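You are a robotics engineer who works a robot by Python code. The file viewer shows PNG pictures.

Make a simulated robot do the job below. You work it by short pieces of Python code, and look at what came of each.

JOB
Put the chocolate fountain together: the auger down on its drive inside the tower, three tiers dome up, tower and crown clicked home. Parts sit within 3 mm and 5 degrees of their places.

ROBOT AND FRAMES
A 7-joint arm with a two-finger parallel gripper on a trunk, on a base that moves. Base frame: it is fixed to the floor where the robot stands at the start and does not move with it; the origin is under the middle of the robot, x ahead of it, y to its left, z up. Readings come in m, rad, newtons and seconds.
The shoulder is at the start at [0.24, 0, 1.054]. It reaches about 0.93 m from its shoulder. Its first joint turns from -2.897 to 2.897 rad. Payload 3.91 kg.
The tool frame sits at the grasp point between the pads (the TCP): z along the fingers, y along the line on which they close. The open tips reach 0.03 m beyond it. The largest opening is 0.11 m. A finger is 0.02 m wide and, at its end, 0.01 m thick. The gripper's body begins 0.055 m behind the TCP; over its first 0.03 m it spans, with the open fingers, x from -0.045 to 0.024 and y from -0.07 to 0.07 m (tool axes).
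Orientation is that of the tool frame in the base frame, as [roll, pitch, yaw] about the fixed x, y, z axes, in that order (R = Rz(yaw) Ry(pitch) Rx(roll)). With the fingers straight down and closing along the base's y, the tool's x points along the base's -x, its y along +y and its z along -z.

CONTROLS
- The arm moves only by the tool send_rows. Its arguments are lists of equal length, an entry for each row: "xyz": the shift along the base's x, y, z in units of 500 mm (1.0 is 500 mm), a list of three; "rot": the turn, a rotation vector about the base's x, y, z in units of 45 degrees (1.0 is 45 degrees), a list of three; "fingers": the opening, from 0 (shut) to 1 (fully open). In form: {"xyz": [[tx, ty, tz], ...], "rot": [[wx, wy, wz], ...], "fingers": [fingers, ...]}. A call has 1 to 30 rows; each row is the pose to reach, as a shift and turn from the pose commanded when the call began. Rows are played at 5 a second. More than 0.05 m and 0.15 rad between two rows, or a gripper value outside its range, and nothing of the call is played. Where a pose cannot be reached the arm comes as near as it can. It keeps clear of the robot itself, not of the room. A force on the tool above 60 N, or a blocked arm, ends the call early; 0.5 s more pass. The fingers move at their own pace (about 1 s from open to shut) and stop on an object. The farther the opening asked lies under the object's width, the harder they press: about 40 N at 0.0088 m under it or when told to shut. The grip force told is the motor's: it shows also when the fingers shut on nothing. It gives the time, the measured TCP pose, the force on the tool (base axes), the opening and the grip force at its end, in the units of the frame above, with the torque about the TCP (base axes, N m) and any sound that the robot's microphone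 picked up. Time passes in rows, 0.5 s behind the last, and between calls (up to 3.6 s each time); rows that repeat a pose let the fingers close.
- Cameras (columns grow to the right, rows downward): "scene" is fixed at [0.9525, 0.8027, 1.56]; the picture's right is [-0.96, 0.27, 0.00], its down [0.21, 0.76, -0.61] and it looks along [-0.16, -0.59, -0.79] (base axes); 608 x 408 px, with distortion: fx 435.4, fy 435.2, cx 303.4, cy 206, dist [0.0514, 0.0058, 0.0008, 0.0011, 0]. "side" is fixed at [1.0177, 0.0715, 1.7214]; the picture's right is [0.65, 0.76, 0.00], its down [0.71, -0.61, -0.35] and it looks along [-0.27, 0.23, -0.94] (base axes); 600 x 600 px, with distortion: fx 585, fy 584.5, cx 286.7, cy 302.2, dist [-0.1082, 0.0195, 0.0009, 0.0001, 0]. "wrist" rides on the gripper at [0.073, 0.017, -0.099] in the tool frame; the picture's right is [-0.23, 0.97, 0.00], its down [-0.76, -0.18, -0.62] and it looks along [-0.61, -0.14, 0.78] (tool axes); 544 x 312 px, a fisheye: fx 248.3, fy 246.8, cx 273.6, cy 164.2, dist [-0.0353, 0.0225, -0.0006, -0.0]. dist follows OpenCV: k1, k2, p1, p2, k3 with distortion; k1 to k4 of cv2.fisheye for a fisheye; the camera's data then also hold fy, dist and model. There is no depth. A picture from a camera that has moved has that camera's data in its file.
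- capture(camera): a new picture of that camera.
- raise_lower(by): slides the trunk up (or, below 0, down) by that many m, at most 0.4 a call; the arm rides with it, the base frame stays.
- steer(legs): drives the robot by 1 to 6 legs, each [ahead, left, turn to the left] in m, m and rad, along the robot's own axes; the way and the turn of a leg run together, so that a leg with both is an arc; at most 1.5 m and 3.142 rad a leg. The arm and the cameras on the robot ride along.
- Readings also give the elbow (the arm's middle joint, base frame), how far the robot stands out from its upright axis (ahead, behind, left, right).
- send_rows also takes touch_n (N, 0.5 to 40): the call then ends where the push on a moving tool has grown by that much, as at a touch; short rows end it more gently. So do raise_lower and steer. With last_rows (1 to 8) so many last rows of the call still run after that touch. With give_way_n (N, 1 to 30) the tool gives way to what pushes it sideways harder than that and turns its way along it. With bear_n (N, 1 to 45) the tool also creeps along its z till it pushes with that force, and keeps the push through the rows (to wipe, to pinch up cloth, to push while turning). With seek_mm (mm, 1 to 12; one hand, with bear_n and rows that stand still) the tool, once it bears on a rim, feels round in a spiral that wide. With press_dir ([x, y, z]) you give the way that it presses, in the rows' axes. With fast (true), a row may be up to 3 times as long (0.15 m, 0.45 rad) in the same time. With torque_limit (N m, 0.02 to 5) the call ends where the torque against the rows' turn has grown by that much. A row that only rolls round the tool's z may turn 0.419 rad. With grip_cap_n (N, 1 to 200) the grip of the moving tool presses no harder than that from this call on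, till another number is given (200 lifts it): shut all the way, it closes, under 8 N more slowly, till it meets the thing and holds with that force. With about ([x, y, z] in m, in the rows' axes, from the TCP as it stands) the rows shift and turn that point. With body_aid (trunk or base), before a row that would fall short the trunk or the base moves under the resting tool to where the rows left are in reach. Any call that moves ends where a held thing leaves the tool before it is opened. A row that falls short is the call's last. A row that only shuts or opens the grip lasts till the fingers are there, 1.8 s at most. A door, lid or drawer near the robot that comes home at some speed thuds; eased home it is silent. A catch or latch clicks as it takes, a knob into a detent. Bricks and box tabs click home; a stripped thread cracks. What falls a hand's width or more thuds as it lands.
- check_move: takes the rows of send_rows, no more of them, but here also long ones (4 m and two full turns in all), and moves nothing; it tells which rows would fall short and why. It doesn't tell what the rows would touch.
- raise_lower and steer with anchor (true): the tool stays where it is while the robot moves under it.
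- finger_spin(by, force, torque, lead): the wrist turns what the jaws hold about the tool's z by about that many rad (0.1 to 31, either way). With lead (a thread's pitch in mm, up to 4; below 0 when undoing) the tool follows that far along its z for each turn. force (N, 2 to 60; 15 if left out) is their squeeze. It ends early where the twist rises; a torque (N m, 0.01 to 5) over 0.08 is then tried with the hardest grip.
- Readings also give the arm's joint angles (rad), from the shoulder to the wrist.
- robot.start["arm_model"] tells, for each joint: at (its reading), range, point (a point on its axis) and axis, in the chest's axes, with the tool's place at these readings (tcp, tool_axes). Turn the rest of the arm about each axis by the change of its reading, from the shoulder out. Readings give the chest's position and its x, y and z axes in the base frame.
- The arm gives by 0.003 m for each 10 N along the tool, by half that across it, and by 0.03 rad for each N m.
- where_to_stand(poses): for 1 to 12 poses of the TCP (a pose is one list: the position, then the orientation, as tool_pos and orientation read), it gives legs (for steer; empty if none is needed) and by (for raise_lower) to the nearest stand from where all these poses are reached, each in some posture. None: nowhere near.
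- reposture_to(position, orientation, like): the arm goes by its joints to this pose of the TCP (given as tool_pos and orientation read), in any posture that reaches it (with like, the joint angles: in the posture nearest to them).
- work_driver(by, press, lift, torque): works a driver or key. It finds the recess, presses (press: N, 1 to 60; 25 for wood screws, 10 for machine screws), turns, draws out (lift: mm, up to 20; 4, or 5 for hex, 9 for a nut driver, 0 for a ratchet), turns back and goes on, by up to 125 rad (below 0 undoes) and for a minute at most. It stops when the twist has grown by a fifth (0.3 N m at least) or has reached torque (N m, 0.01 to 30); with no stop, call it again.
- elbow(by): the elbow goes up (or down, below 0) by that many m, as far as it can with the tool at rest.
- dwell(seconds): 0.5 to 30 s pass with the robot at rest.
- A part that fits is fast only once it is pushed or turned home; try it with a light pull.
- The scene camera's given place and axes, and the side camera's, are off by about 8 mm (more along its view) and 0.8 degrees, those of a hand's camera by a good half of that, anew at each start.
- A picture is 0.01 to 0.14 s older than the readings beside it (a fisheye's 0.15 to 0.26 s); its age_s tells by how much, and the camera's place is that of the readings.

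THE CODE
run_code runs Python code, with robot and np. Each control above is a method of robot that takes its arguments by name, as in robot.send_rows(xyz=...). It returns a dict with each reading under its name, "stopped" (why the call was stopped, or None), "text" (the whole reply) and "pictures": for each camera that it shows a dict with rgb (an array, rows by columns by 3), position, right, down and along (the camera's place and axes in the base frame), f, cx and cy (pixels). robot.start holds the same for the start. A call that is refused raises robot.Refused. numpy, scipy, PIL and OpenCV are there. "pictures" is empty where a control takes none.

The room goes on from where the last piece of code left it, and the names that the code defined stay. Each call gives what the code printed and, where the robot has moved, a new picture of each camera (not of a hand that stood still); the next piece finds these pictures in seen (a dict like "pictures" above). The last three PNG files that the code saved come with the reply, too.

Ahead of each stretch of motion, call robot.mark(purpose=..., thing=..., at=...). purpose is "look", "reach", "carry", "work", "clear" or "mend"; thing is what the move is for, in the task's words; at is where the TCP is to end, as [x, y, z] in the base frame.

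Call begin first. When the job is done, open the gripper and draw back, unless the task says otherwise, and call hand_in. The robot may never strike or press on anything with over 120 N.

Request:
begin()

```text
The code runs in /workdir/runs/start0.
time: 0.0
tool_pos: [0.4937, 0.2545, 1.1067]
orientation: [-3.141, -0.001, -3.141]
contact_force: [-0.3, 0.5, -0.4]
torque: [0.01, -0.01, -0.01]
finger_gap: 0.11
grasp_force: 0.0
joint angles: [0.34, 1.934, -1.049, 2.019, -0.998, 1.84, -1.286]
elbow: [0.5601, -0.0813, 1.1996]
trunk travel left (down, up): [-0.569, 0.114]
robot x, y, heading: [0.0001, 0.0008, 0.004]
stands out: [0.634, 0.34, 0.34, 0.34]
chest position: [0.14, -0.0011, 1.054]
chest axes: [[1.0, 0.0, 0.0], [0.0, 1.0, 0.0], [0.0, 0.0, 1.0]]
at 0 s; pictures: scene, wrist, side
```

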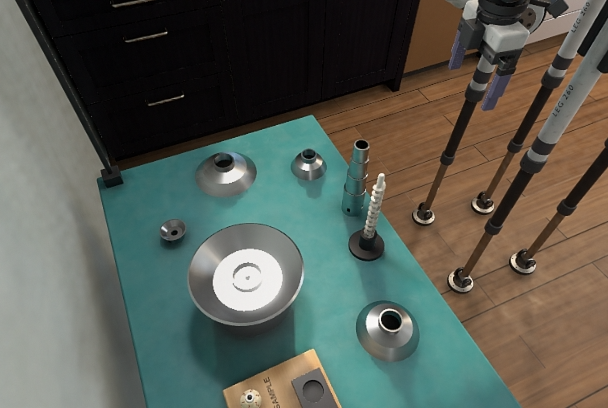

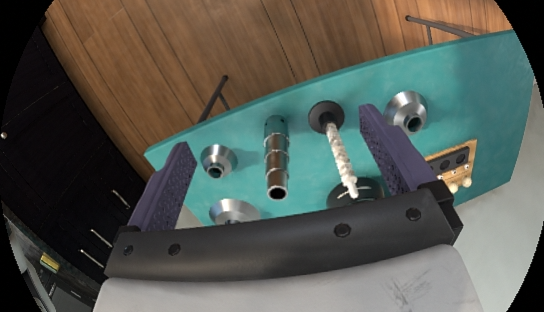

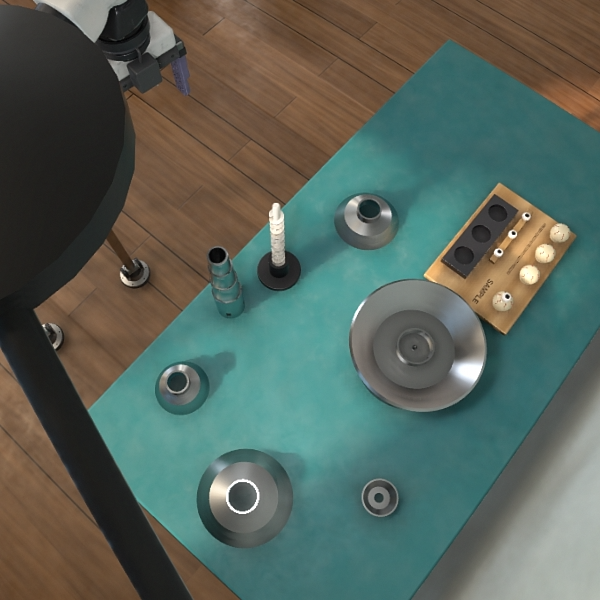

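```python
import cv2, json
from PIL import Image
S=robot.start
print({k:v for k,v in S.items() if k not in('pictures','text')})
for c,p in S['pictures'].items():
    print(c,{k:v for k,v in p.items() if k!='rgb'})
def crop(p,x0,y0,x1,y1,s,name):
    a=p['rgb'] if isinstance(p,dict) else p
    im=Image.fromarray(np.asarray(a).astype(np.uint8)).crop((x0,y0,x1,y1)).resize((int((x1-x0)*s),int((y1-y0)*s)),Image.BICUBIC); im.save(name)
P=S['pictures']
crop(P['scene'],140,120,440,380,4,'a.png')
crop(P['side'],140,170,520,570,3,'b.png')
crop(P['wrist'],180,70,480,240,4,'c.png')
```

```text
{'stopped': None, 'time': 0.0, 'tool_pos': [0.4937, 0.2545, 1.1067], 'orientation': [-3.141, -0.001, -3.141], 'contact_force': [-0.3, 0.5, -0.4], 'torque': [0.01, -0.01, -0.01], 'finger_gap': 0.11, 'grasp_force': 0.0, 'joint angles': [0.34, 1.934, -1.049, 2.019, -0.998, 1.84, -1.286], 'elbow': [0.5601, -0.0813, 1.1996], 'trunk travel left (down, up)': [-0.569, 0.114], 'robot x, y, heading': [0.0001, 0.0008, 0.004], 'stands out': [0.634, 0.34, 0.34, 0.34], 'chest position': [0.14, -0.0011, 1.054], 'chest axes': [[1.0, 0.0, 0.0], [0.0, 1.0, 0.0], [0.0, 0.0, 1.0]], 'arm_model': {'at': [0.34104, 1.9347, -1.04842, 2.01882, -0.99763, 1.83993, -1.28543], 'range': [[-2.86234, 2.86234], [-1.15192, 2.16421], [-2.56563, 2.56563], [0.03491, 2.56563], [-2.86234, 2.86234], [-2.00713, 2.00713], [-3.00197, 3.00197]], 'point': [[0.1, 0.0, 0.1], [0.1, 0.0, 0.0], [0.1951, -0.0338, 0.0384], [0.4214, -0.0816, 0.1446], [0.42, 0.0284, 0.1937], [0.3537, 0.2548, 0.2588], [0.3537, 0.2549, 0.1888]], 'axis': [[0.0, 0.0, -1.0], [-0.3345, -0.9424, 0.0], [0.8807, -0.3126, 0.3559], [-0.4575, -0.3671, 0.8099], [-0.2711, 0.925, 0.2662], [-0.9596, -0.2812, -0.0001], [0.0, 0.0003, -1.0]], 'slides': [False, False, False, False,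 False, False, False], 'tcp': [0.3537, 0.2549, 0.0538], 'tool_axes': [[-1.0, 0.0003, 0.0], [0.0003, 1.0, 0.0003], [0.0, 0.0003, -1.0]]}}
scene {'position': array([0.9525, 0.8027, 1.56  ]), 'right': array([-0.9636,  0.2675,  0.    ]), 'down': array([ 0.2112,  0.761 , -0.6135]), 'along': array([-0.1641, -0.5911, -0.7897]), 'f': 435.4, 'cx': 303.4, 'cy': 206.0, 'fy': 435.2, 'dist': array([0.0514, 0.0058, 0.0008, 0.0011, 0.    ]), 'model': 'radial', 'age_s': 0.085}
wrist {'position': array([0.4201, 0.2721, 1.207 ]), 'right': array([ 2.284e-01,  9.736e-01, -3.000e-04]), 'down': array([ 0.7618, -0.1785,  0.6226]), 'along': array([ 0.6061, -0.1425, -0.7825]), 'f': 248.3, 'cx': 273.6, 'cy': 164.2, 'fy': 246.8, 'dist': array([-0.0353,  0.0225, -0.0006, -0.    ]), 'model': 'fisheye', 'age_s': 0.174}
side {'position': array([1.0177, 0.0715, 1.7214]), 'right': array([0.649 , 0.7608, 0.    ]), 'down': array([ 0.7114, -0.607 , -0.3542]), 'along': array([-0.2695,  0.2299, -0.9352]), 'f': 585.0, 'cx': 286.7, 'cy': 302.2, 'fy': 584.5, 'dist': array([-1.082e-01,  1.950e-02,  9.000e-04,  1.000e-04,  0.000e+00]), 'model': 'radial', 'age_s': 0.083}
at 0 s; pictures: a.png, b.png, c.png
```

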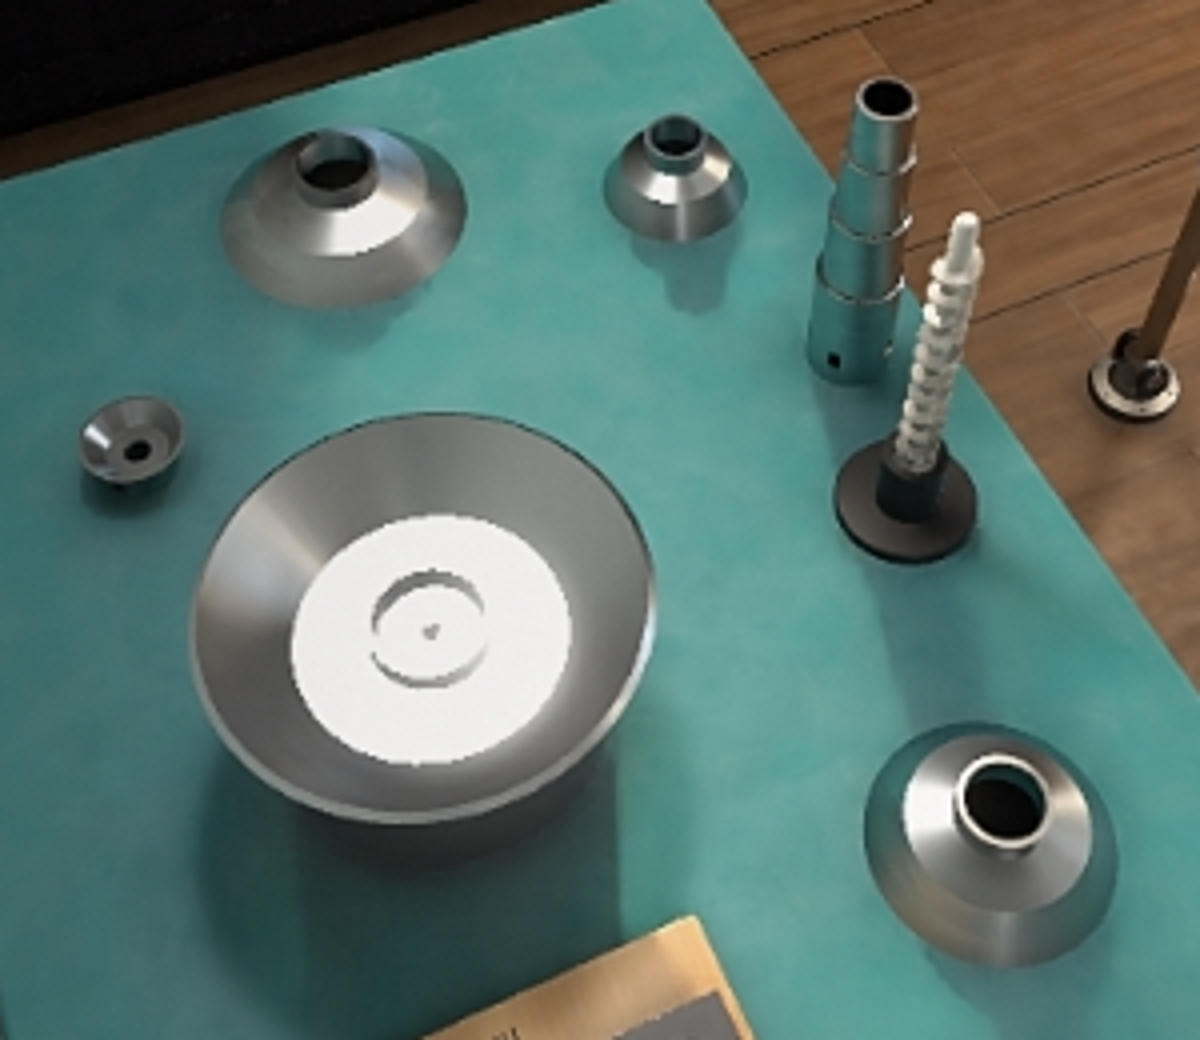

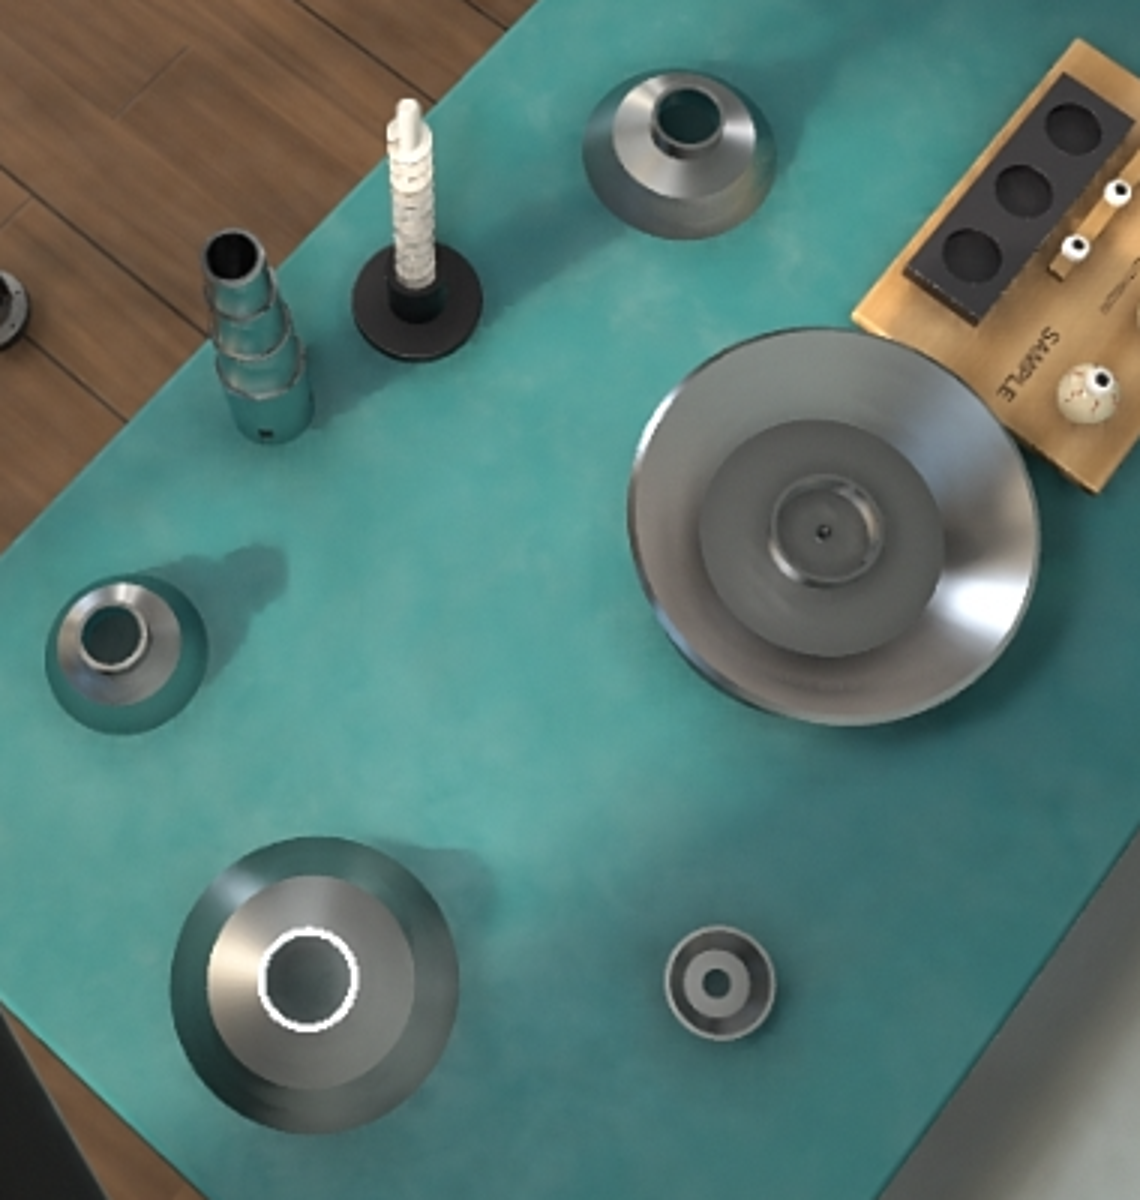

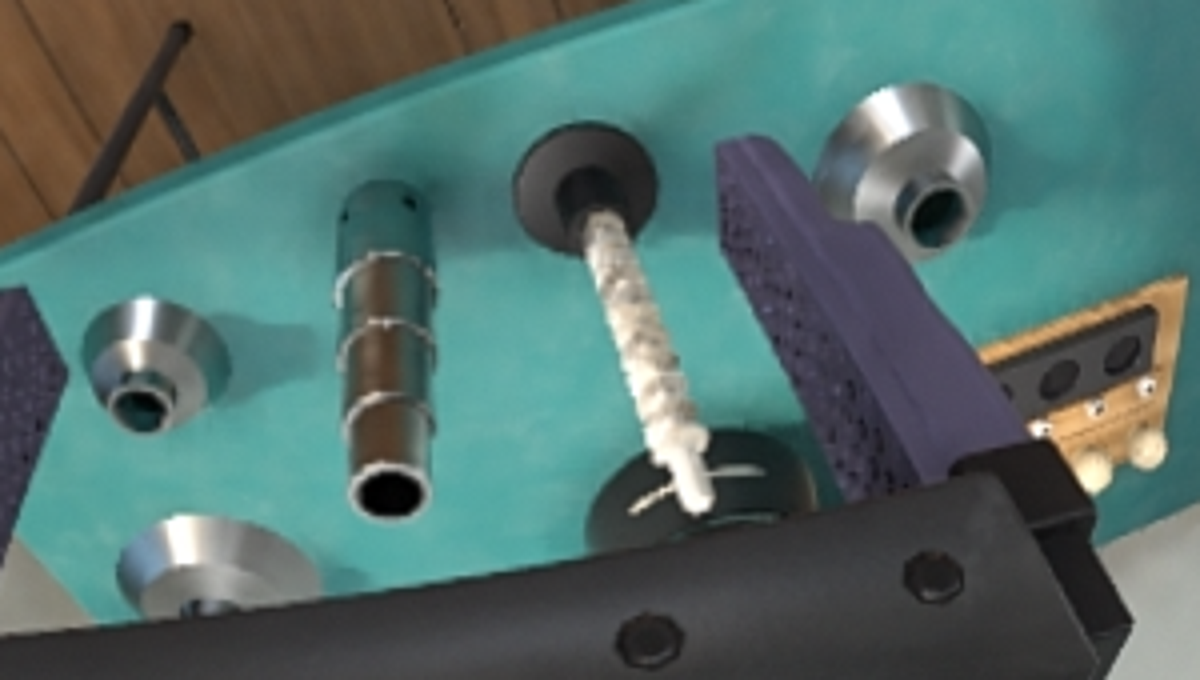

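```python
def cap(c,n=6):
    ims=[];
    for i in range(n):
        r=robot.capture(camera=c); p=r['pictures'][c]; ims.append(np.asarray(p['rgb']).astype(float))
    p=dict(p); p['rgb']=np.clip(np.mean(ims,0),0,255).round().astype(np.uint8); p['sd']=np.std(ims,0).mean()
    return p
P0={c:cap(c) for c in ('scene','side','wrist')}
print({c:P0[c]['sd'] for c in P0})
from PIL import ImageDraw
def gcrop(p,x0,y0,x1,y1,s,step=10,gamma=1.0):
    a=p['rgb'] if isinstance(p,dict) else p
    a=(255*(np.asarray(a)/255.)**gamma).astype(np.uint8)
    im=Image.fromarray(a).crop((x0,y0,x1,y1)).resize((int((x1-x0)*s),int((y1-y0)*s)),Image.LANCZOS)
    d=ImageDraw.Draw(im)
    for x in range((x0//step+1)*step,x1,step):
        X=(x+.5-x0)*s; d.line([X,0,X,8],fill='yellow'); d.text((X+2,8),str(x),fill='yellow')
    for y in range((y0//step+1)*step,y1,step):
        Y=(y+.5-y0)*s; d.line([0,Y,8,Y],fill='yellow'); d.text((10,Y-5),str(y),fill='yellow')
    return im
def sheet(ims,name,cols=None):
    cols=cols or len(ims)
    w=max(i.width for i in ims);h=max(i.height for i in ims)
    rows=(len(ims)+cols-1)//cols
    o=Image.new('RGB',(w*cols,h*rows))
    for k,i in enumerate(ims): o.paste(i,((k%cols)*w,(k//cols)*h))
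    o.save(name)
sheet([gcrop(P0['scene'],330,130,400,270,8),gcrop(P0['side'],200,190,310,330,8)],'a.png')
sheet([gcrop(P0['scene'],222,252,272,302,12),gcrop(P0['side'],390,322,440,372,12),gcrop(P0['scene'],148,205,198,255,12,gamma=.7),gcrop(P0['side'],355,473,405,523,12)],'b.png',2)
gcrop(P0['wrist'],250,90,390,215,8).save('c.png')
```

```text
{'scene': np.float64(0.6628272669751122), 'side': np.float64(0.6821955852949954), 'wrist': np.float64(3.092246487374332)}
at 0 s; pictures: a.png, b.png, c.png
```

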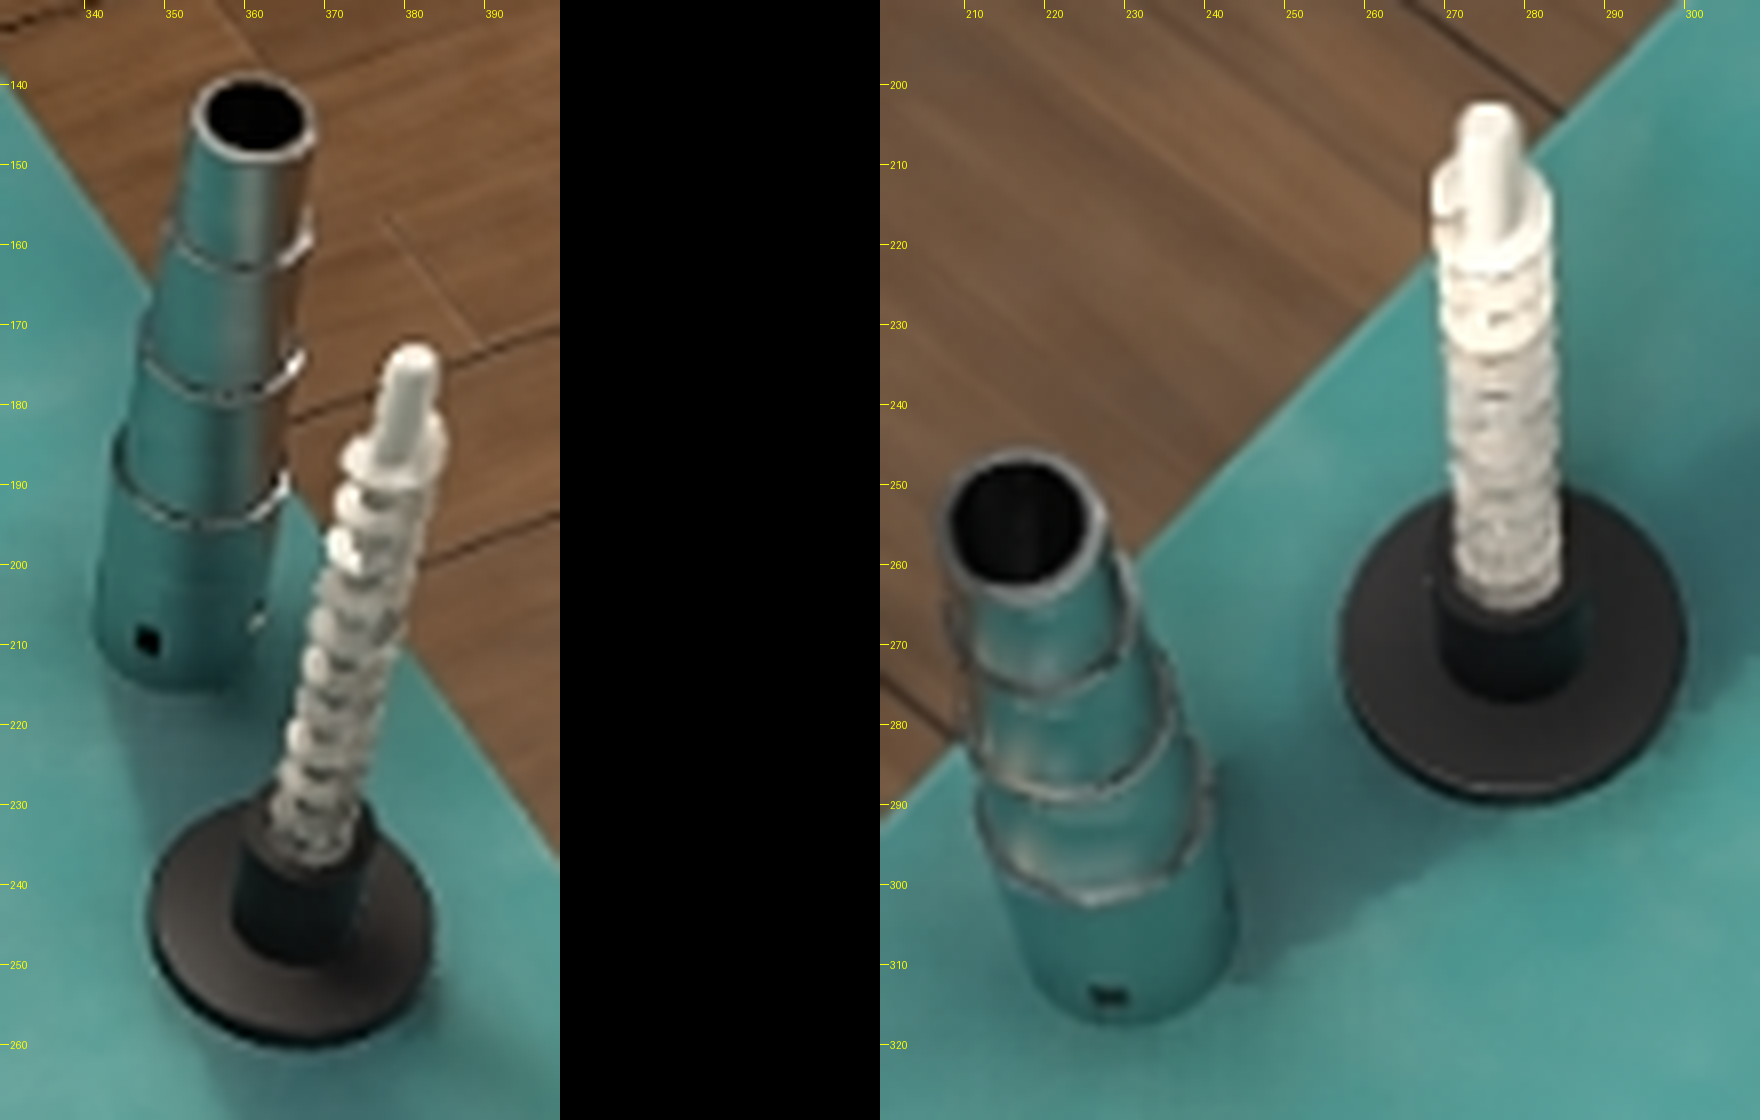

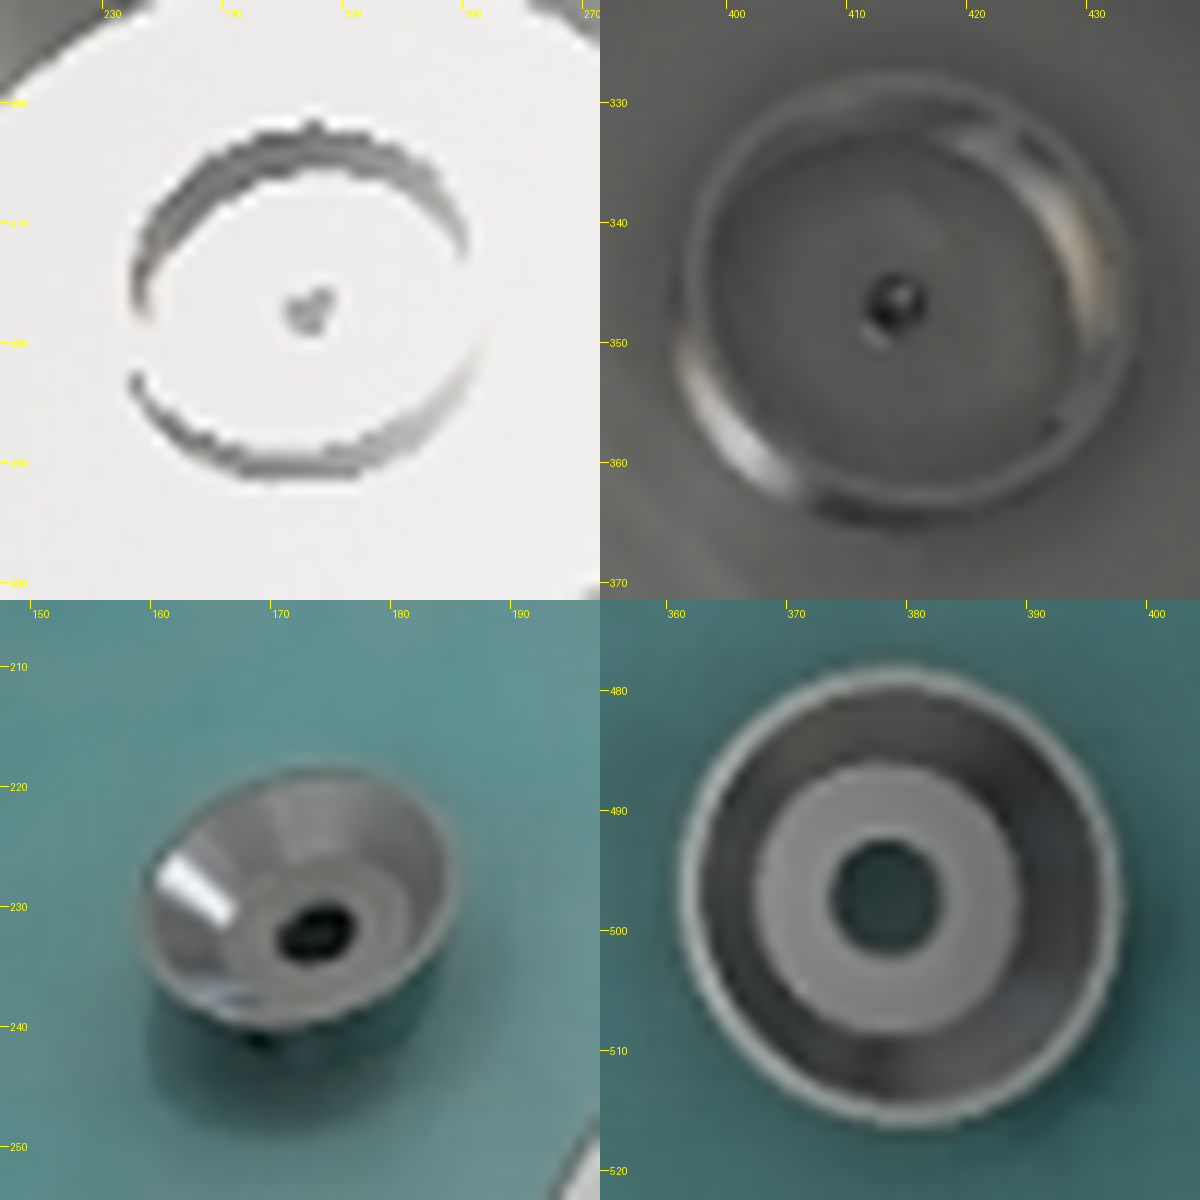

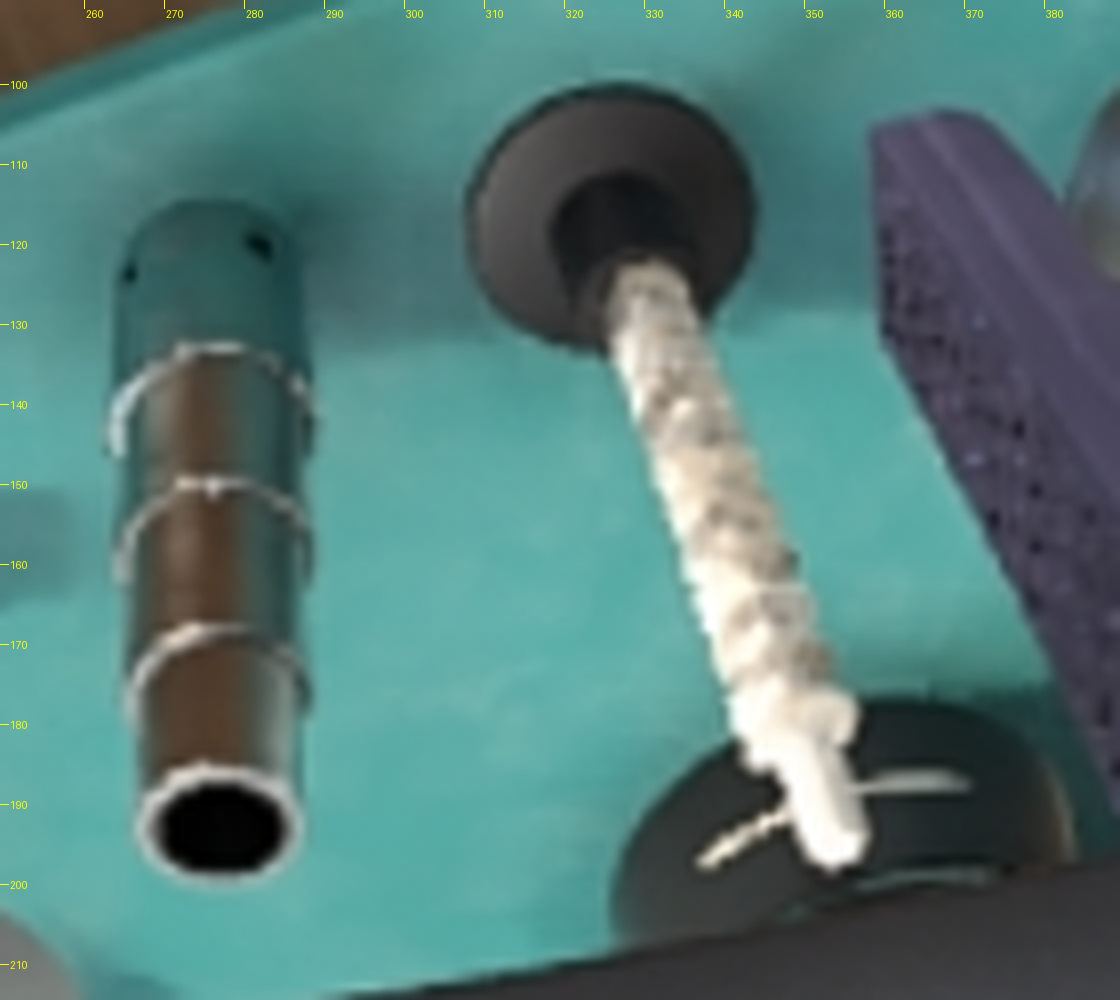

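```python
from scipy.spatial.transform import Rotation as Rot
from scipy.optimize import least_squares
def camR(p): 
    R=np.array([p['right'],p['down'],p['along']],float); u,s,vt=np.linalg.svd(R); return u@vt
def proj(p,X):
    X=np.atleast_2d(X); c=(X-np.asarray(p['position']))@camR(p).T
    d=p['dist']
    if p['model']=='fisheye':
        r=np.hypot(c[:,0],c[:,1]); th=np.arctan2(r,c[:,2])
        td=th*(1+d[0]*th**2+d[1]*th**4+d[2]*th**6+d[3]*th**8)
        x=c[:,0]/np.maximum(r,1e-12)*td;y=c[:,1]/np.maximum(r,1e-12)*td
    else:
        a=c[:,0]/c[:,2];b=c[:,1]/c[:,2];r2=a*a+b*b
        k=1+d[0]*r2+d[1]*r2**2+d[4]*r2**3
        x=a*k+2*d[2]*a*b+d[3]*(r2+2*a*a);y=b*k+d[2]*(r2+2*b*b)+2*d[3]*a*b
    return np.c_[p['f']*x+p['cx'],p['fy']*y+p['cy']]
def ray(p,uv):
    uv=np.atleast_2d(np.array(uv,float))
    K=np.array([[p['f'],0,p['cx']],[0,p['fy'],p['cy']],[0,0,1]])
    if p['model']=='fisheye':
        x=(uv[:,0]-p['cx'])/p['f'];y=(uv[:,1]-p['cy'])/p['fy'];td=np.hypot(x,y);th=td.copy();d=p['dist']
        for i in range(30): th=td/(1+d[0]*th**2+d[1]*th**4+d[2]*th**6+d[3]*th**8)
        v=np.c_[x/td*np.sin(th),y/td*np.sin(th),np.cos(th)]
    else:
        n=cv2.undistortPointsIter(uv.reshape(-1,1,2),K,np.array(p['dist'],float),None,None,(3,50,1e-9)).reshape(-1,2)
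        v=np.c_[n,np.ones(len(n))]
    v=v@camR(p); return v/np.linalg.norm(v,axis=1)[:,None]
def onz(p,uv,z):
    v=ray(p,uv);o=np.asarray(p['position']);return (o+v*((z-o[2])/v[:,2])[:,None]).squeeze()
def tri(obs):
    A=np.zeros((3,3));b=np.zeros(3)
    for p,uv in obs:
        v=ray(p,uv)[0];M=np.eye(3)-np.outer(v,v);A+=M;b+=M@np.asarray(p['position'])
    X=np.linalg.solve(A,b)
    return X,[ (proj(p,X)[0]-uv).round(1) for p,uv in obs]
np.set_printoptions(precision=4,suppress=True,linewidth=150)
sc,sd,wr=P0['scene'],P0['side'],P0['wrist']
print('tower top',tri([(sc,(361,144)),(sd,(217,255)),(wr,(277,193))]))
print('auger top',tri([(sc,(381,174.5)),(sd,(275.4,205)),(wr,(354,194.5))]))
print('stand',tri([(sc,(366,244)),(sd,(278.7,269)),(wr,(326,117.5))]))
print('pin',tri([(sc,(247.3,277.3)),(sd,(414,347))]))
print('crown',tri([(sc,(173.8,232.3)),(sd,(378.3,497.3))]))
sheet([gcrop(sc,190,140,270,205,8),gcrop(sc,275,135,345,195,8),gcrop(sc,350,295,425,368,8)],'a.png')
sheet([gcrop(sd,190,443,300,553,6),gcrop(sd,145,353,220,423,8),gcrop(sd,328,185,405,258,8)],'b.png')
sheet([gcrop(wr,200,188,270,235,8),gcrop(wr,190,135,250,190,8),gcrop(wr,375,80,440,145,8)],'c.png')
```

```text
tower top (array([0.6732, 0.2251, 0.951 ]), [array([ 0. , -0.7]), array([-3.7,  2.2]), array([ 4.9, -0.3])])
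auger top (array([0.678 , 0.3333, 0.9769]), [array([-0.1, -0.5]), array([-3.3,  3.2]), array([ 5. , -0.1])])
stand (array([0.6789, 0.3334, 0.7485]), [array([-0. , -0.4]), array([-3.4,  2.7]), array([ 4. , -0.1])])
pin (array([0.9493, 0.3939, 0.8337]), [array([-0.7,  0.2]), array([-0.7, -0.6])])
crown (array([1.0833, 0.2028, 0.7662]), [array([-0.8,  0.2]), array([-0.9, -0.8])])
at 0 s; pictures: a.png, b.png, c.png
```

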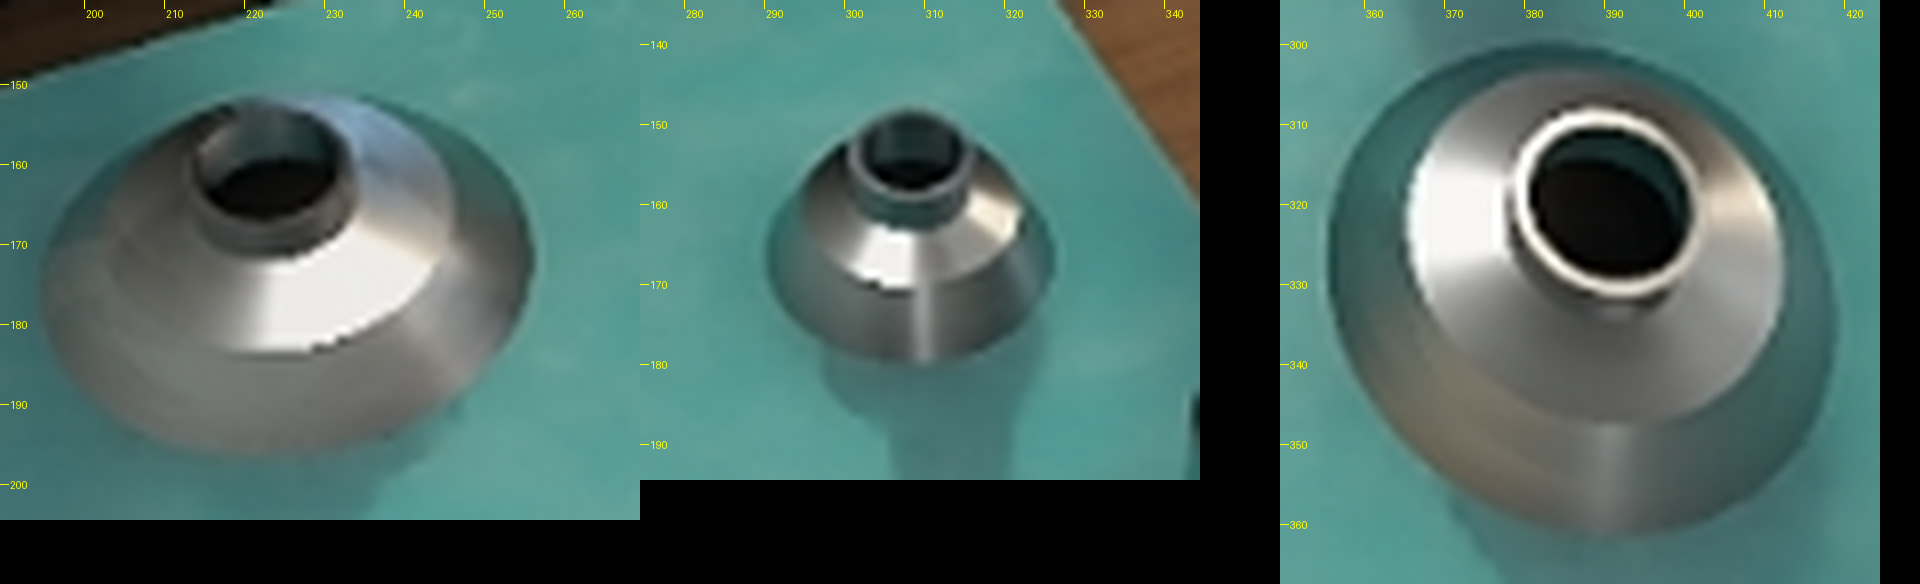

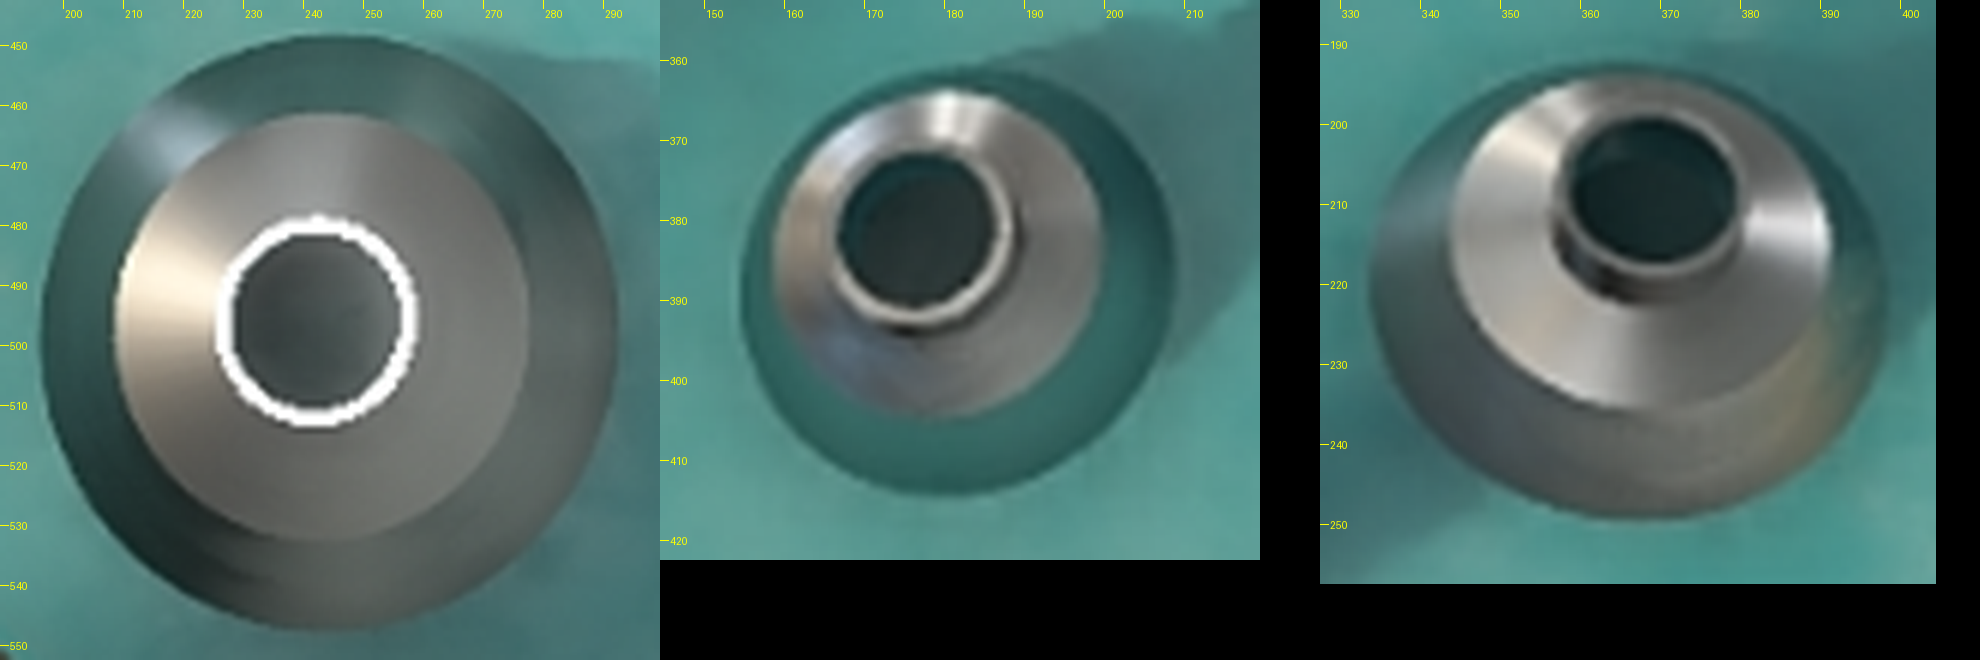

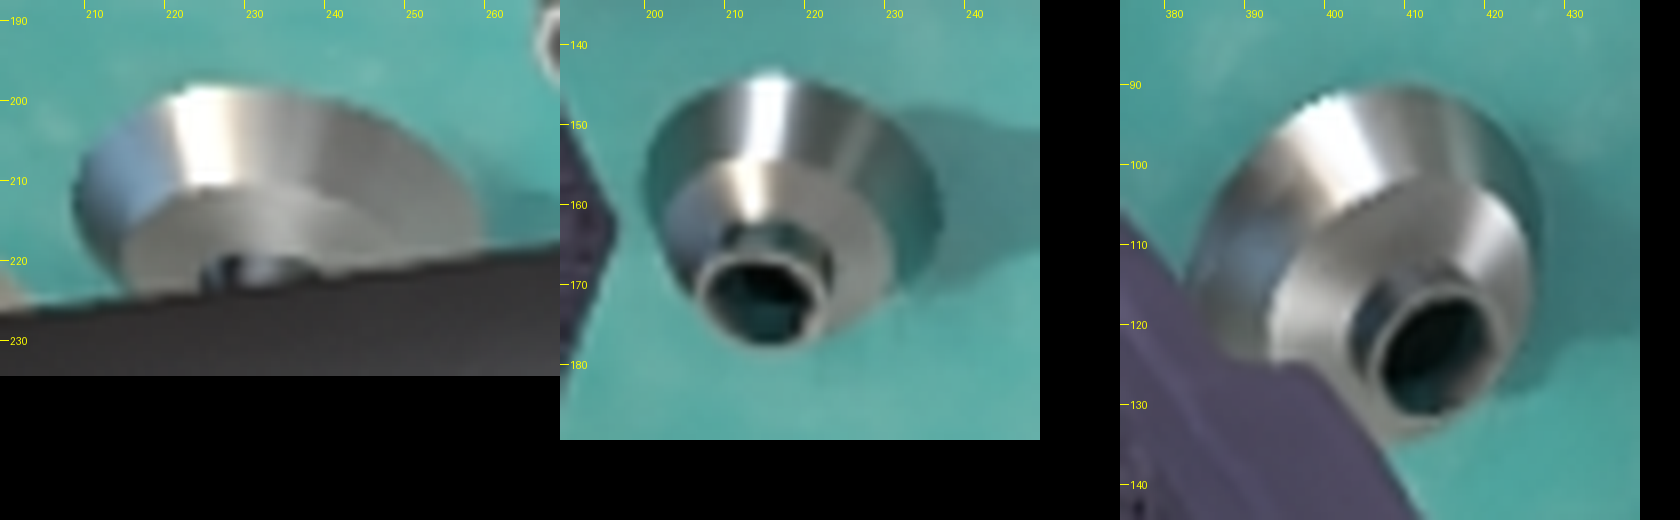

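```python
def px(x0,y0,s,pts,off=(0,0)):
    a=np.array(pts,float)-off; return a/s+np.array([x0,y0])-.5
OB=[] # (view, obj, circle, pts)
def add(v,o,c,pts): OB.append([v,o,c,np.array(pts,float)])
f=lambda pts:px(190,140,8,pts)
add('scene','L','bot',f([(38,285),(100,405),(265,459),(440,405),(535,260),(480,150)]))
add('scene','L','mid',f([(103,230),(260,352),(400,312),(455,205),(400,112)]))
add('scene','L','in',f([(202,170),(270,104),(343,155),(265,218)]))
f=lambda pts:px(275,135,8,pts,(640,0))
add('scene','S','bot',f([(766,260),(810,335),(915,363),(1020,325),(1056,260)]))
add('scene','S','mid',f([(802,205),(850,272),(910,290),(990,258),(1021,205)]))
add('scene','S','in',f([(859,152),(910,114),(963,152),(910,190)]))
f=lambda pts:px(350,295,8,pts,(1280,0))
add('scene','M','bot',f([(1327,255),(1400,435),(1615,537),(1790,460),(1838,330),(1720,100),(1550,42),(1400,95)]))
add('scene','M','mid',f([(1406,220),(1480,372),(1615,423),(1784,270),(1580,68)]))
add('scene','M','in',f([(1528,195),(1595,126),(1682,210),(1615,281)]))
f=lambda pts:px(190,443,6,pts)
add('side','L','bot',f([(41,335),(330,35),(619,335),(330,633)]))
add('side','L','mid',f([(114,325),(322,113),(530,325),(322,541)]))
add('side','L','in',f([(233,322),(317,234),(401,320),(315,409)]))
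add('side','L','out',f([(215,322),(317,216),(418,320),(315,427)]))
f=lambda pts:px(145,353,8,pts,(660,0))
add('side','S','bot',f([(740,295),(970,66),(1175,270),(945,496)]))
add('side','S','mid',f([(773,262),(950,90),(1104,245),(930,419)]))
add('side','S','in',f([(837,233),(920,151),(997,227),(912,309)]))
add('side','S','out',f([(1014,227),(912,326)]))
f=lambda pts:px(328,185,8,pts,(1320,0))
add('side','M','bot',f([(1368,280),(1620,61),(1888,305),(1640,521)]))
add('side','M','mid',f([(1450,235),(1635,73),(1832,245),(1645,410)]))
add('side','M','in',f([(1570,188),(1650,117),(1738,193),(1656,264)]))
add('side','M','out',f([(1554,185),(1650,103),(1656,279)]))
f=lambda pts:px(200,188,8,pts)
add('wrist','L','bot',f([(72,200),(120,118),(220,86),(360,110),(470,190)]))
add('wrist','L','mid',f([(122,255),(170,195),(240,183),(340,200)]))
f=lambda pts:px(190,135,8,pts,(560,0))
add('wrist','S','bot',f([(643,180),(680,105),(770,73),(880,112),(942,210)]))
add('wrist','S','mid',f([(665,220),(750,158),(850,190),(893,265)]))
add('wrist','S','in',f([(706,298),(755,262),(815,308),(768,345)]))
f=lambda pts:px(375,80,8,pts,(1120,0))
add('wrist','M','bot',f([(1190,270),(1270,140),(1400,84),(1500,120),(1543,215)]))
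add('wrist','M','mid',f([(1270,330),(1330,215),(1430,178),(1532,270)]))
add('wrist','M','in',f([(1382,370),(1450,297),(1494,345),(1425,415)]))
f=lambda pts:px(330,130,8,pts)
add('scene','T','in',f([(206,113),(250,82),(306,120),(260,152)]))
add('scene','T','out',f([(192,112),(250,72),(318,122),(260,163)]))
add('scene','T','s3',f([(172,237),(245,270),(312,238)]))
add('scene','T','s2',f([(142,355),(225,403),(303,358)]))
add('scene','T','s1',f([(113,462),(150,510),(210,528),(288,485)]))
add('scene','T','bot',f([(93,620),(125,675),(185,693),(240,680)]))
add('scene','A','disc',f([(150,915),(200,1003),(300,1034),(400,1000),(435,925),(220,808)]))
f=lambda pts:px(200,190,8,pts,(880,0))
add('side','T','in',f([(950,525),(1022,461),(1089,522),(1018,586)]))
add('side','T','out',f([(1022,447),(1106,520),(1020,603)]))
add('side','T','s3',f([(945,615),(1040,695),(1138,600)]))
add('side','T','s2',f([(970,735),(1070,801),(1178,700)]))
add('side','T','s1',f([(976,810),(1095,906),(1215,790)]))
add('side','T','bot',f([(1030,975),(1125,1026),(1210,985),(1240,915)]))
add('side','A','disc',f([(1339,645),(1420,505),(1620,510),(1688,635),(1510,792)]))
f=lambda pts:px(250,90,8,pts)
add('wrist','T','in',f([(152,830),(220,781),(288,828),(220,876)]))
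add('wrist','T','out',f([(138,828),(220,765),(302,828),(220,886)]))
add('wrist','T','s3',f([(126,700),(215,622),(311,695)]))
add('wrist','T','s2',f([(115,565),(215,477),(313,555)]))
add('wrist','T','s1',f([(110,435),(215,341),(316,425)]))
add('wrist','T','bot',f([(118,270),(205,199),(300,265)]))
add('wrist','A','disc',f([(467,225),(520,120),(620,90),(755,205),(570,350)]))
f=lambda pts:px(148,205,12,pts,(0,600))
add('scene','C','top',f([(135,915),(200,805),(335,762),(462,875),(400,975),(265,1030)]))
add('scene','C','hole',f([(277,940),(322,904),(357,928),(310,964)]))
f=lambda pts:px(355,473,12,pts,(600,600))
add('side','C','top',f([(679,890),(895,664),(1123,900),(905,1128)]))
add('side','C','hole',f([(829,897),(885,839),(943,897),(886,957)]))
f=lambda pts:px(222,252,12,pts)
add('scene','B','rin',f([(130,270),(190,175),(315,127),(420,165),(468,240)]))
add('scene','B','rbot',f([(130,385),(200,460),(300,480),(420,445),(478,370)]))
f=lambda pts:px(390,322,12,pts,(600,0))
add('side','B','rin',f([(706,290),(765,145),(905,92),(1118,290),(915,487),(760,430)]))
add('side','B','rbot',f([(675,350),(730,470),(880,530)]))
f=lambda pts:px(140,120,4,pts)
add('scene','B','floor',f([(291,645),(440,515),(571,630),(420,764)]))
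add('scene','B','rim',f([(190,630),(445,411),(658,600),(400,825)]))
f=lambda pts:px(140,170,3,pts)
add('side','B','floor',f([(699,535),(820,419),(944,540),(825,657)]))
add('side','B','rim',f([(627,515),(820,326),(1041,535),(845,726)]))
V={'scene':sc,'side':sd,'wrist':wr}; CAMOF={'scene':'scene','side':'side','wrist':'wrist'}
PTS=[['scene','A','tip',(381,174.5)],['side','A','tip',(275.4,205)],['wrist','A','tip',(354,194.5)],['scene','B','pin',(247.3,277.3)],['side','B','pin',(414,347)]]
def corr(p,c):
    q=dict(p);R=camR(p);R2=Rot.from_rotvec(c[3:]).as_matrix()@R
    q['position']=np.asarray(p['position'])+R.T@c[:3];q['right'],q['down'],q['along']=R2;return q
XY={'L':(.92,.02),'S':(.72,.08),'M':(.72,.52),'T':(.675,.225),'A':(.678,.333),'C':(1.083,.203),'B':(.949,.394)}
ZAL={('L','bot'):'tab',('S','bot'):'tab',('M','bot'):'tab',('T','bot'):'tab'}
def zkey(o,c):
    if (o,c) in ZAL: return ZAL[(o,c)]
    return f'z{o}_'+('in' if c=='out' else c)
par={}
def circ_res(p,C,r,pts):
    X=np.atleast_2d(onz(p,pts,C[2]));a=np.arctan2(X[:,1]-C[1],X[:,0]-C[0])
    for it in range(2):
        q=proj(p,np.c_[C[0]+r*np.cos(a),C[1]+r*np.sin(a),np.full(len(a),C[2])])
        q2=proj(p,np.c_[C[0]+r*np.cos(a+.001),C[1]+r*np.sin(a+.001),np.full(len(a),C[2])])
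        t=(q2-q)/.001;n2=(t*t).sum(1)
        if it==0: a=a+np.clip(((pts-q)*t).sum(1)/n2,-.3,.3)
    return ((pts-q)[:,0]*t[:,1]-(pts-q)[:,1]*t[:,0])/np.sqrt(n2)
EXTRA=[]
def BA(show=True):
    global par,VC
    for c in ('scene','side','wrist'):
        for i in range(6): par.setdefault(f'{c}{i}',0.)
    for v,o,c,pts in OB:
        par.setdefault('x'+o,XY[o][0]);par.setdefault('y'+o,XY[o][1]);par.setdefault(zkey(o,c),.9 if o=='T' and c!='bot' else .84 if o=='B' else .77);par.setdefault(f'r{o}_{c}',.03)
    for v,o,c,uv in PTS: par.setdefault('x'+o,XY[o][0]);par.setdefault('y'+o,XY[o][1]);par.setdefault(zkey(o,c),.9)
    keys=list(par)
    def res(x):
        d=dict(zip(keys,x));r=[]
        cc={c:np.array([d[f'{c}{i}'] for i in range(6)]) for c in ('scene','side','wrist')}
        W={v:corr(V[v],cc[CAMOF[v]]) for v in V}
        for v,o,c,pts in OB: r.append(circ_res(W[v],(d['x'+o],d['y'+o],d[zkey(o,c)]),d[f'r{o}_{c}'],pts)/.35/max(1,np.sqrt(len(pts)/10)))
        for v,o,c,uv in PTS: r.append((proj(W[v],[d['x'+o],d['y'+o],d[zkey(o,c)]])[0]-uv)/.6)
        for c in cc:
            k=.6 if c=='wrist' else 1
            r.append(cc[c]/(k*np.array([.005,.005,.008,.009,.009,.009])))
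        for e in EXTRA: r.append(np.atleast_1d(e(d,W)))
        return np.concatenate(r)
    s=least_squares(res,[par[k] for k in keys],x_scale=.01,loss='soft_l1',f_scale=2,max_nfev=60)
    par=dict(zip(keys,s.x));sig=dict(zip(keys,np.sqrt(np.diag(np.linalg.pinv(s.jac.T@s.jac)))))
    VC={v:fix(V[v],CAMOF[v]) for v in V}
    print('rms',np.sqrt(np.mean(s.fun**2)),'max',abs(s.fun).max())
    if show: print('; '.join(f'{k} {par[k]*1000:.1f}±{sig[k]*1000:.1f}' for k in keys))
def fix(p,c): return corr(p,np.array([par[f'{c}{i}'] for i in range(6)]))
BA()
```

```text
rms 0.7052267959282899 max 3.1223279400923833
scene0 -1.9±3.4; scene1 -0.5±3.5; scene2 -1.8±5.2; scene3 -2.1±2.7; scene4 -1.2±2.7; scene5 7.6±3.1; side0 -5.4±3.4; side1 1.7±3.4; side2 2.2±5.2; side3 4.9±2.0; side4 5.0±2.0; side5 1.5±3.5; wrist0 1.8±2.7; wrist1 -0.1±2.8; wrist2 -0.9±3.4; wrist3 -5.4±2.5; wrist4 -2.0±2.6; wrist5 1.2±3.0; xL 944.4±3.8; yL 32.1±3.5; tab 740.1±5.1; rL_bot 77.6±0.6; zL_mid 763.2±5.1; rL_mid 54.6±0.5; zL_in 787.6±5.0; rL_in 21.7±0.3; xS 735.8±3.1; yS 63.6±3.2; rS_bot 46.6±0.4; zS_mid 763.4±5.0; rS_mid 34.7±0.4; zS_in 786.8±4.9; rS_in 16.2±0.3; xM 704.5±2.9; yM 521.9±3.1; rM_bot 61.7±0.5; zM_mid 762.7±4.9; rM_mid 44.3±0.4; zM_in 784.8±4.8; rM_in 18.8±0.3; rL_out 26.0±0.3; rS_out 19.8±0.5; rM_out 22.8±0.4; xT 672.1±2.8; yT 220.6±2.7; zT_in 949.0±3.9; rT_in 12.5±0.2; rT_out 15.6±0.2; zT_s3 911.9±4.1; rT_s3 18.4±0.3; zT_s2 865.7±4.4; rT_s2 21.4±0.3; zT_s1 816.3±4.6; rT_s1 24.7±0.3; rT_bot 24.8±0.3; xA 676.4±2.8; yA 328.8±2.6; zA_disc 746.2±5.1; rA_disc 39.4±0.4; xC 1083.6±4.3; yC 193.7±3.2; zC_top 768.6±4.8; rC_top 29.2±0.3; zC_hole 754.6±4.9; rC_hole 7.4±0.2; xB 947.7±3.5; yB 385.5±2.9; zB_rin 831.7±4.4; rB_rin 27.1±0.3; zB_rbot 821.1±4.8; rB_rbot 30.1±0.7; zB_floor 819.1±4.5; rB_floor 66.2±0.5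; zB_rim 850.8±4.3; rB_rim 107.8±0.8; zA_tip 975.2±3.8; zB_pin 822.3±4.7
at 0 s; pictures: none, as the robot has not moved
```

```python
AM=S['arm_model']
def FK(q,chest,allp=False):
    T=np.eye(4);ps=[]
    for i in range(7):
        a=np.array(AM['axis'][i]);a/=np.linalg.norm(a);p=np.array(AM['point'][i])
        ps.append((T@np.r_[p,1])[:3]+chest)
        R=Rot.from_rotvec(a*(q[i]-AM['at'][i])).as_matrix();M=np.eye(4);M[:3,:3]=R;M[:3,3]=p-R@p;T=T@M
    pos=(T@np.r_[AM['tcp'],1])[:3]+chest;R=T[:3,:3]@np.array(AM['tool_axes']).T
    return (pos,R,np.array(ps)) if allp else (pos,R)
def RT(az,th):
    a,t=np.radians(az),np.radians(th)
    z=np.array([np.sin(t)*np.cos(a),np.sin(t)*np.sin(a),-np.cos(t)]);x=np.array([np.cos(t)*np.cos(a),np.cos(t)*np.sin(a),np.sin(t)])
    return np.c_[x,np.cross(z,x),z]
def Rof(r): return Rot.from_euler('xyz',r['orientation']).as_matrix()
CMD={'p':np.array(S['tool_pos']),'R':Rof(S),'g':1.0}
def rows(poses):
    return dict(xyz=[((np.array(p)-CMD['p'])/.5).tolist() for p,R,g in poses],rot=[(Rot.from_matrix(R@CMD['R'].T).as_rotvec()/(np.pi/4)).tolist() for p,R,g in poses],fingers=[float(g) for p,R,g in poses])
print('table corners',onz(VC['side'],[(449,39),(89,409),(410,599)],.74),onz(VC['scene'],[(313,115),(98,180)],.74))
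seq=[((.672,.22,.886),75,70),((.672,.22,1.03),70,70),((.948,.385,1.03),40,70),((.948,.385,.965),40,70),((.676,.329,.97),60,70),((.676,.329,1.1),60,70),((.948,.385,1.28),40,70),((.948,.385,1.04),40,70),((.944,.032,.79),20,68),((.948,.385,1.12),40,68),((.948,.385,.91),40,68),((.704,.522,.79),65,68),((.736,.064,.79),40,68),((1.07,.19,.775),15,60)]
r=robot.check_move(**rows([(p,RT(a,t),1) for p,a,t in seq[:10]]));print(r)
r=robot.check_move(**rows([(p,RT(a,t),1) for p,a,t in [seq[0]]+seq[10:]]));print(r['text'])
sheet([gcrop(sc,430,0,580,130,6,gamma=.7),gcrop(sd,40,0,210,120,6,gamma=.7)],'a.png')
```

```text
table corners [[ 0.4898  0.9805  0.74  ]
 [ 0.6637 -0.0813  0.74  ]
 [ 1.2294  0.1288  0.74  ]] [[ 0.6689 -0.1255  0.74  ]
 [ 1.2517 -0.0248  0.74  ]]
{'stopped': None, 'text': 'every row is in reach', 'every row is in reach': '', 'pictures': {}}
every row is in reach
at 0 s; pictures: scene, wrist, side
```

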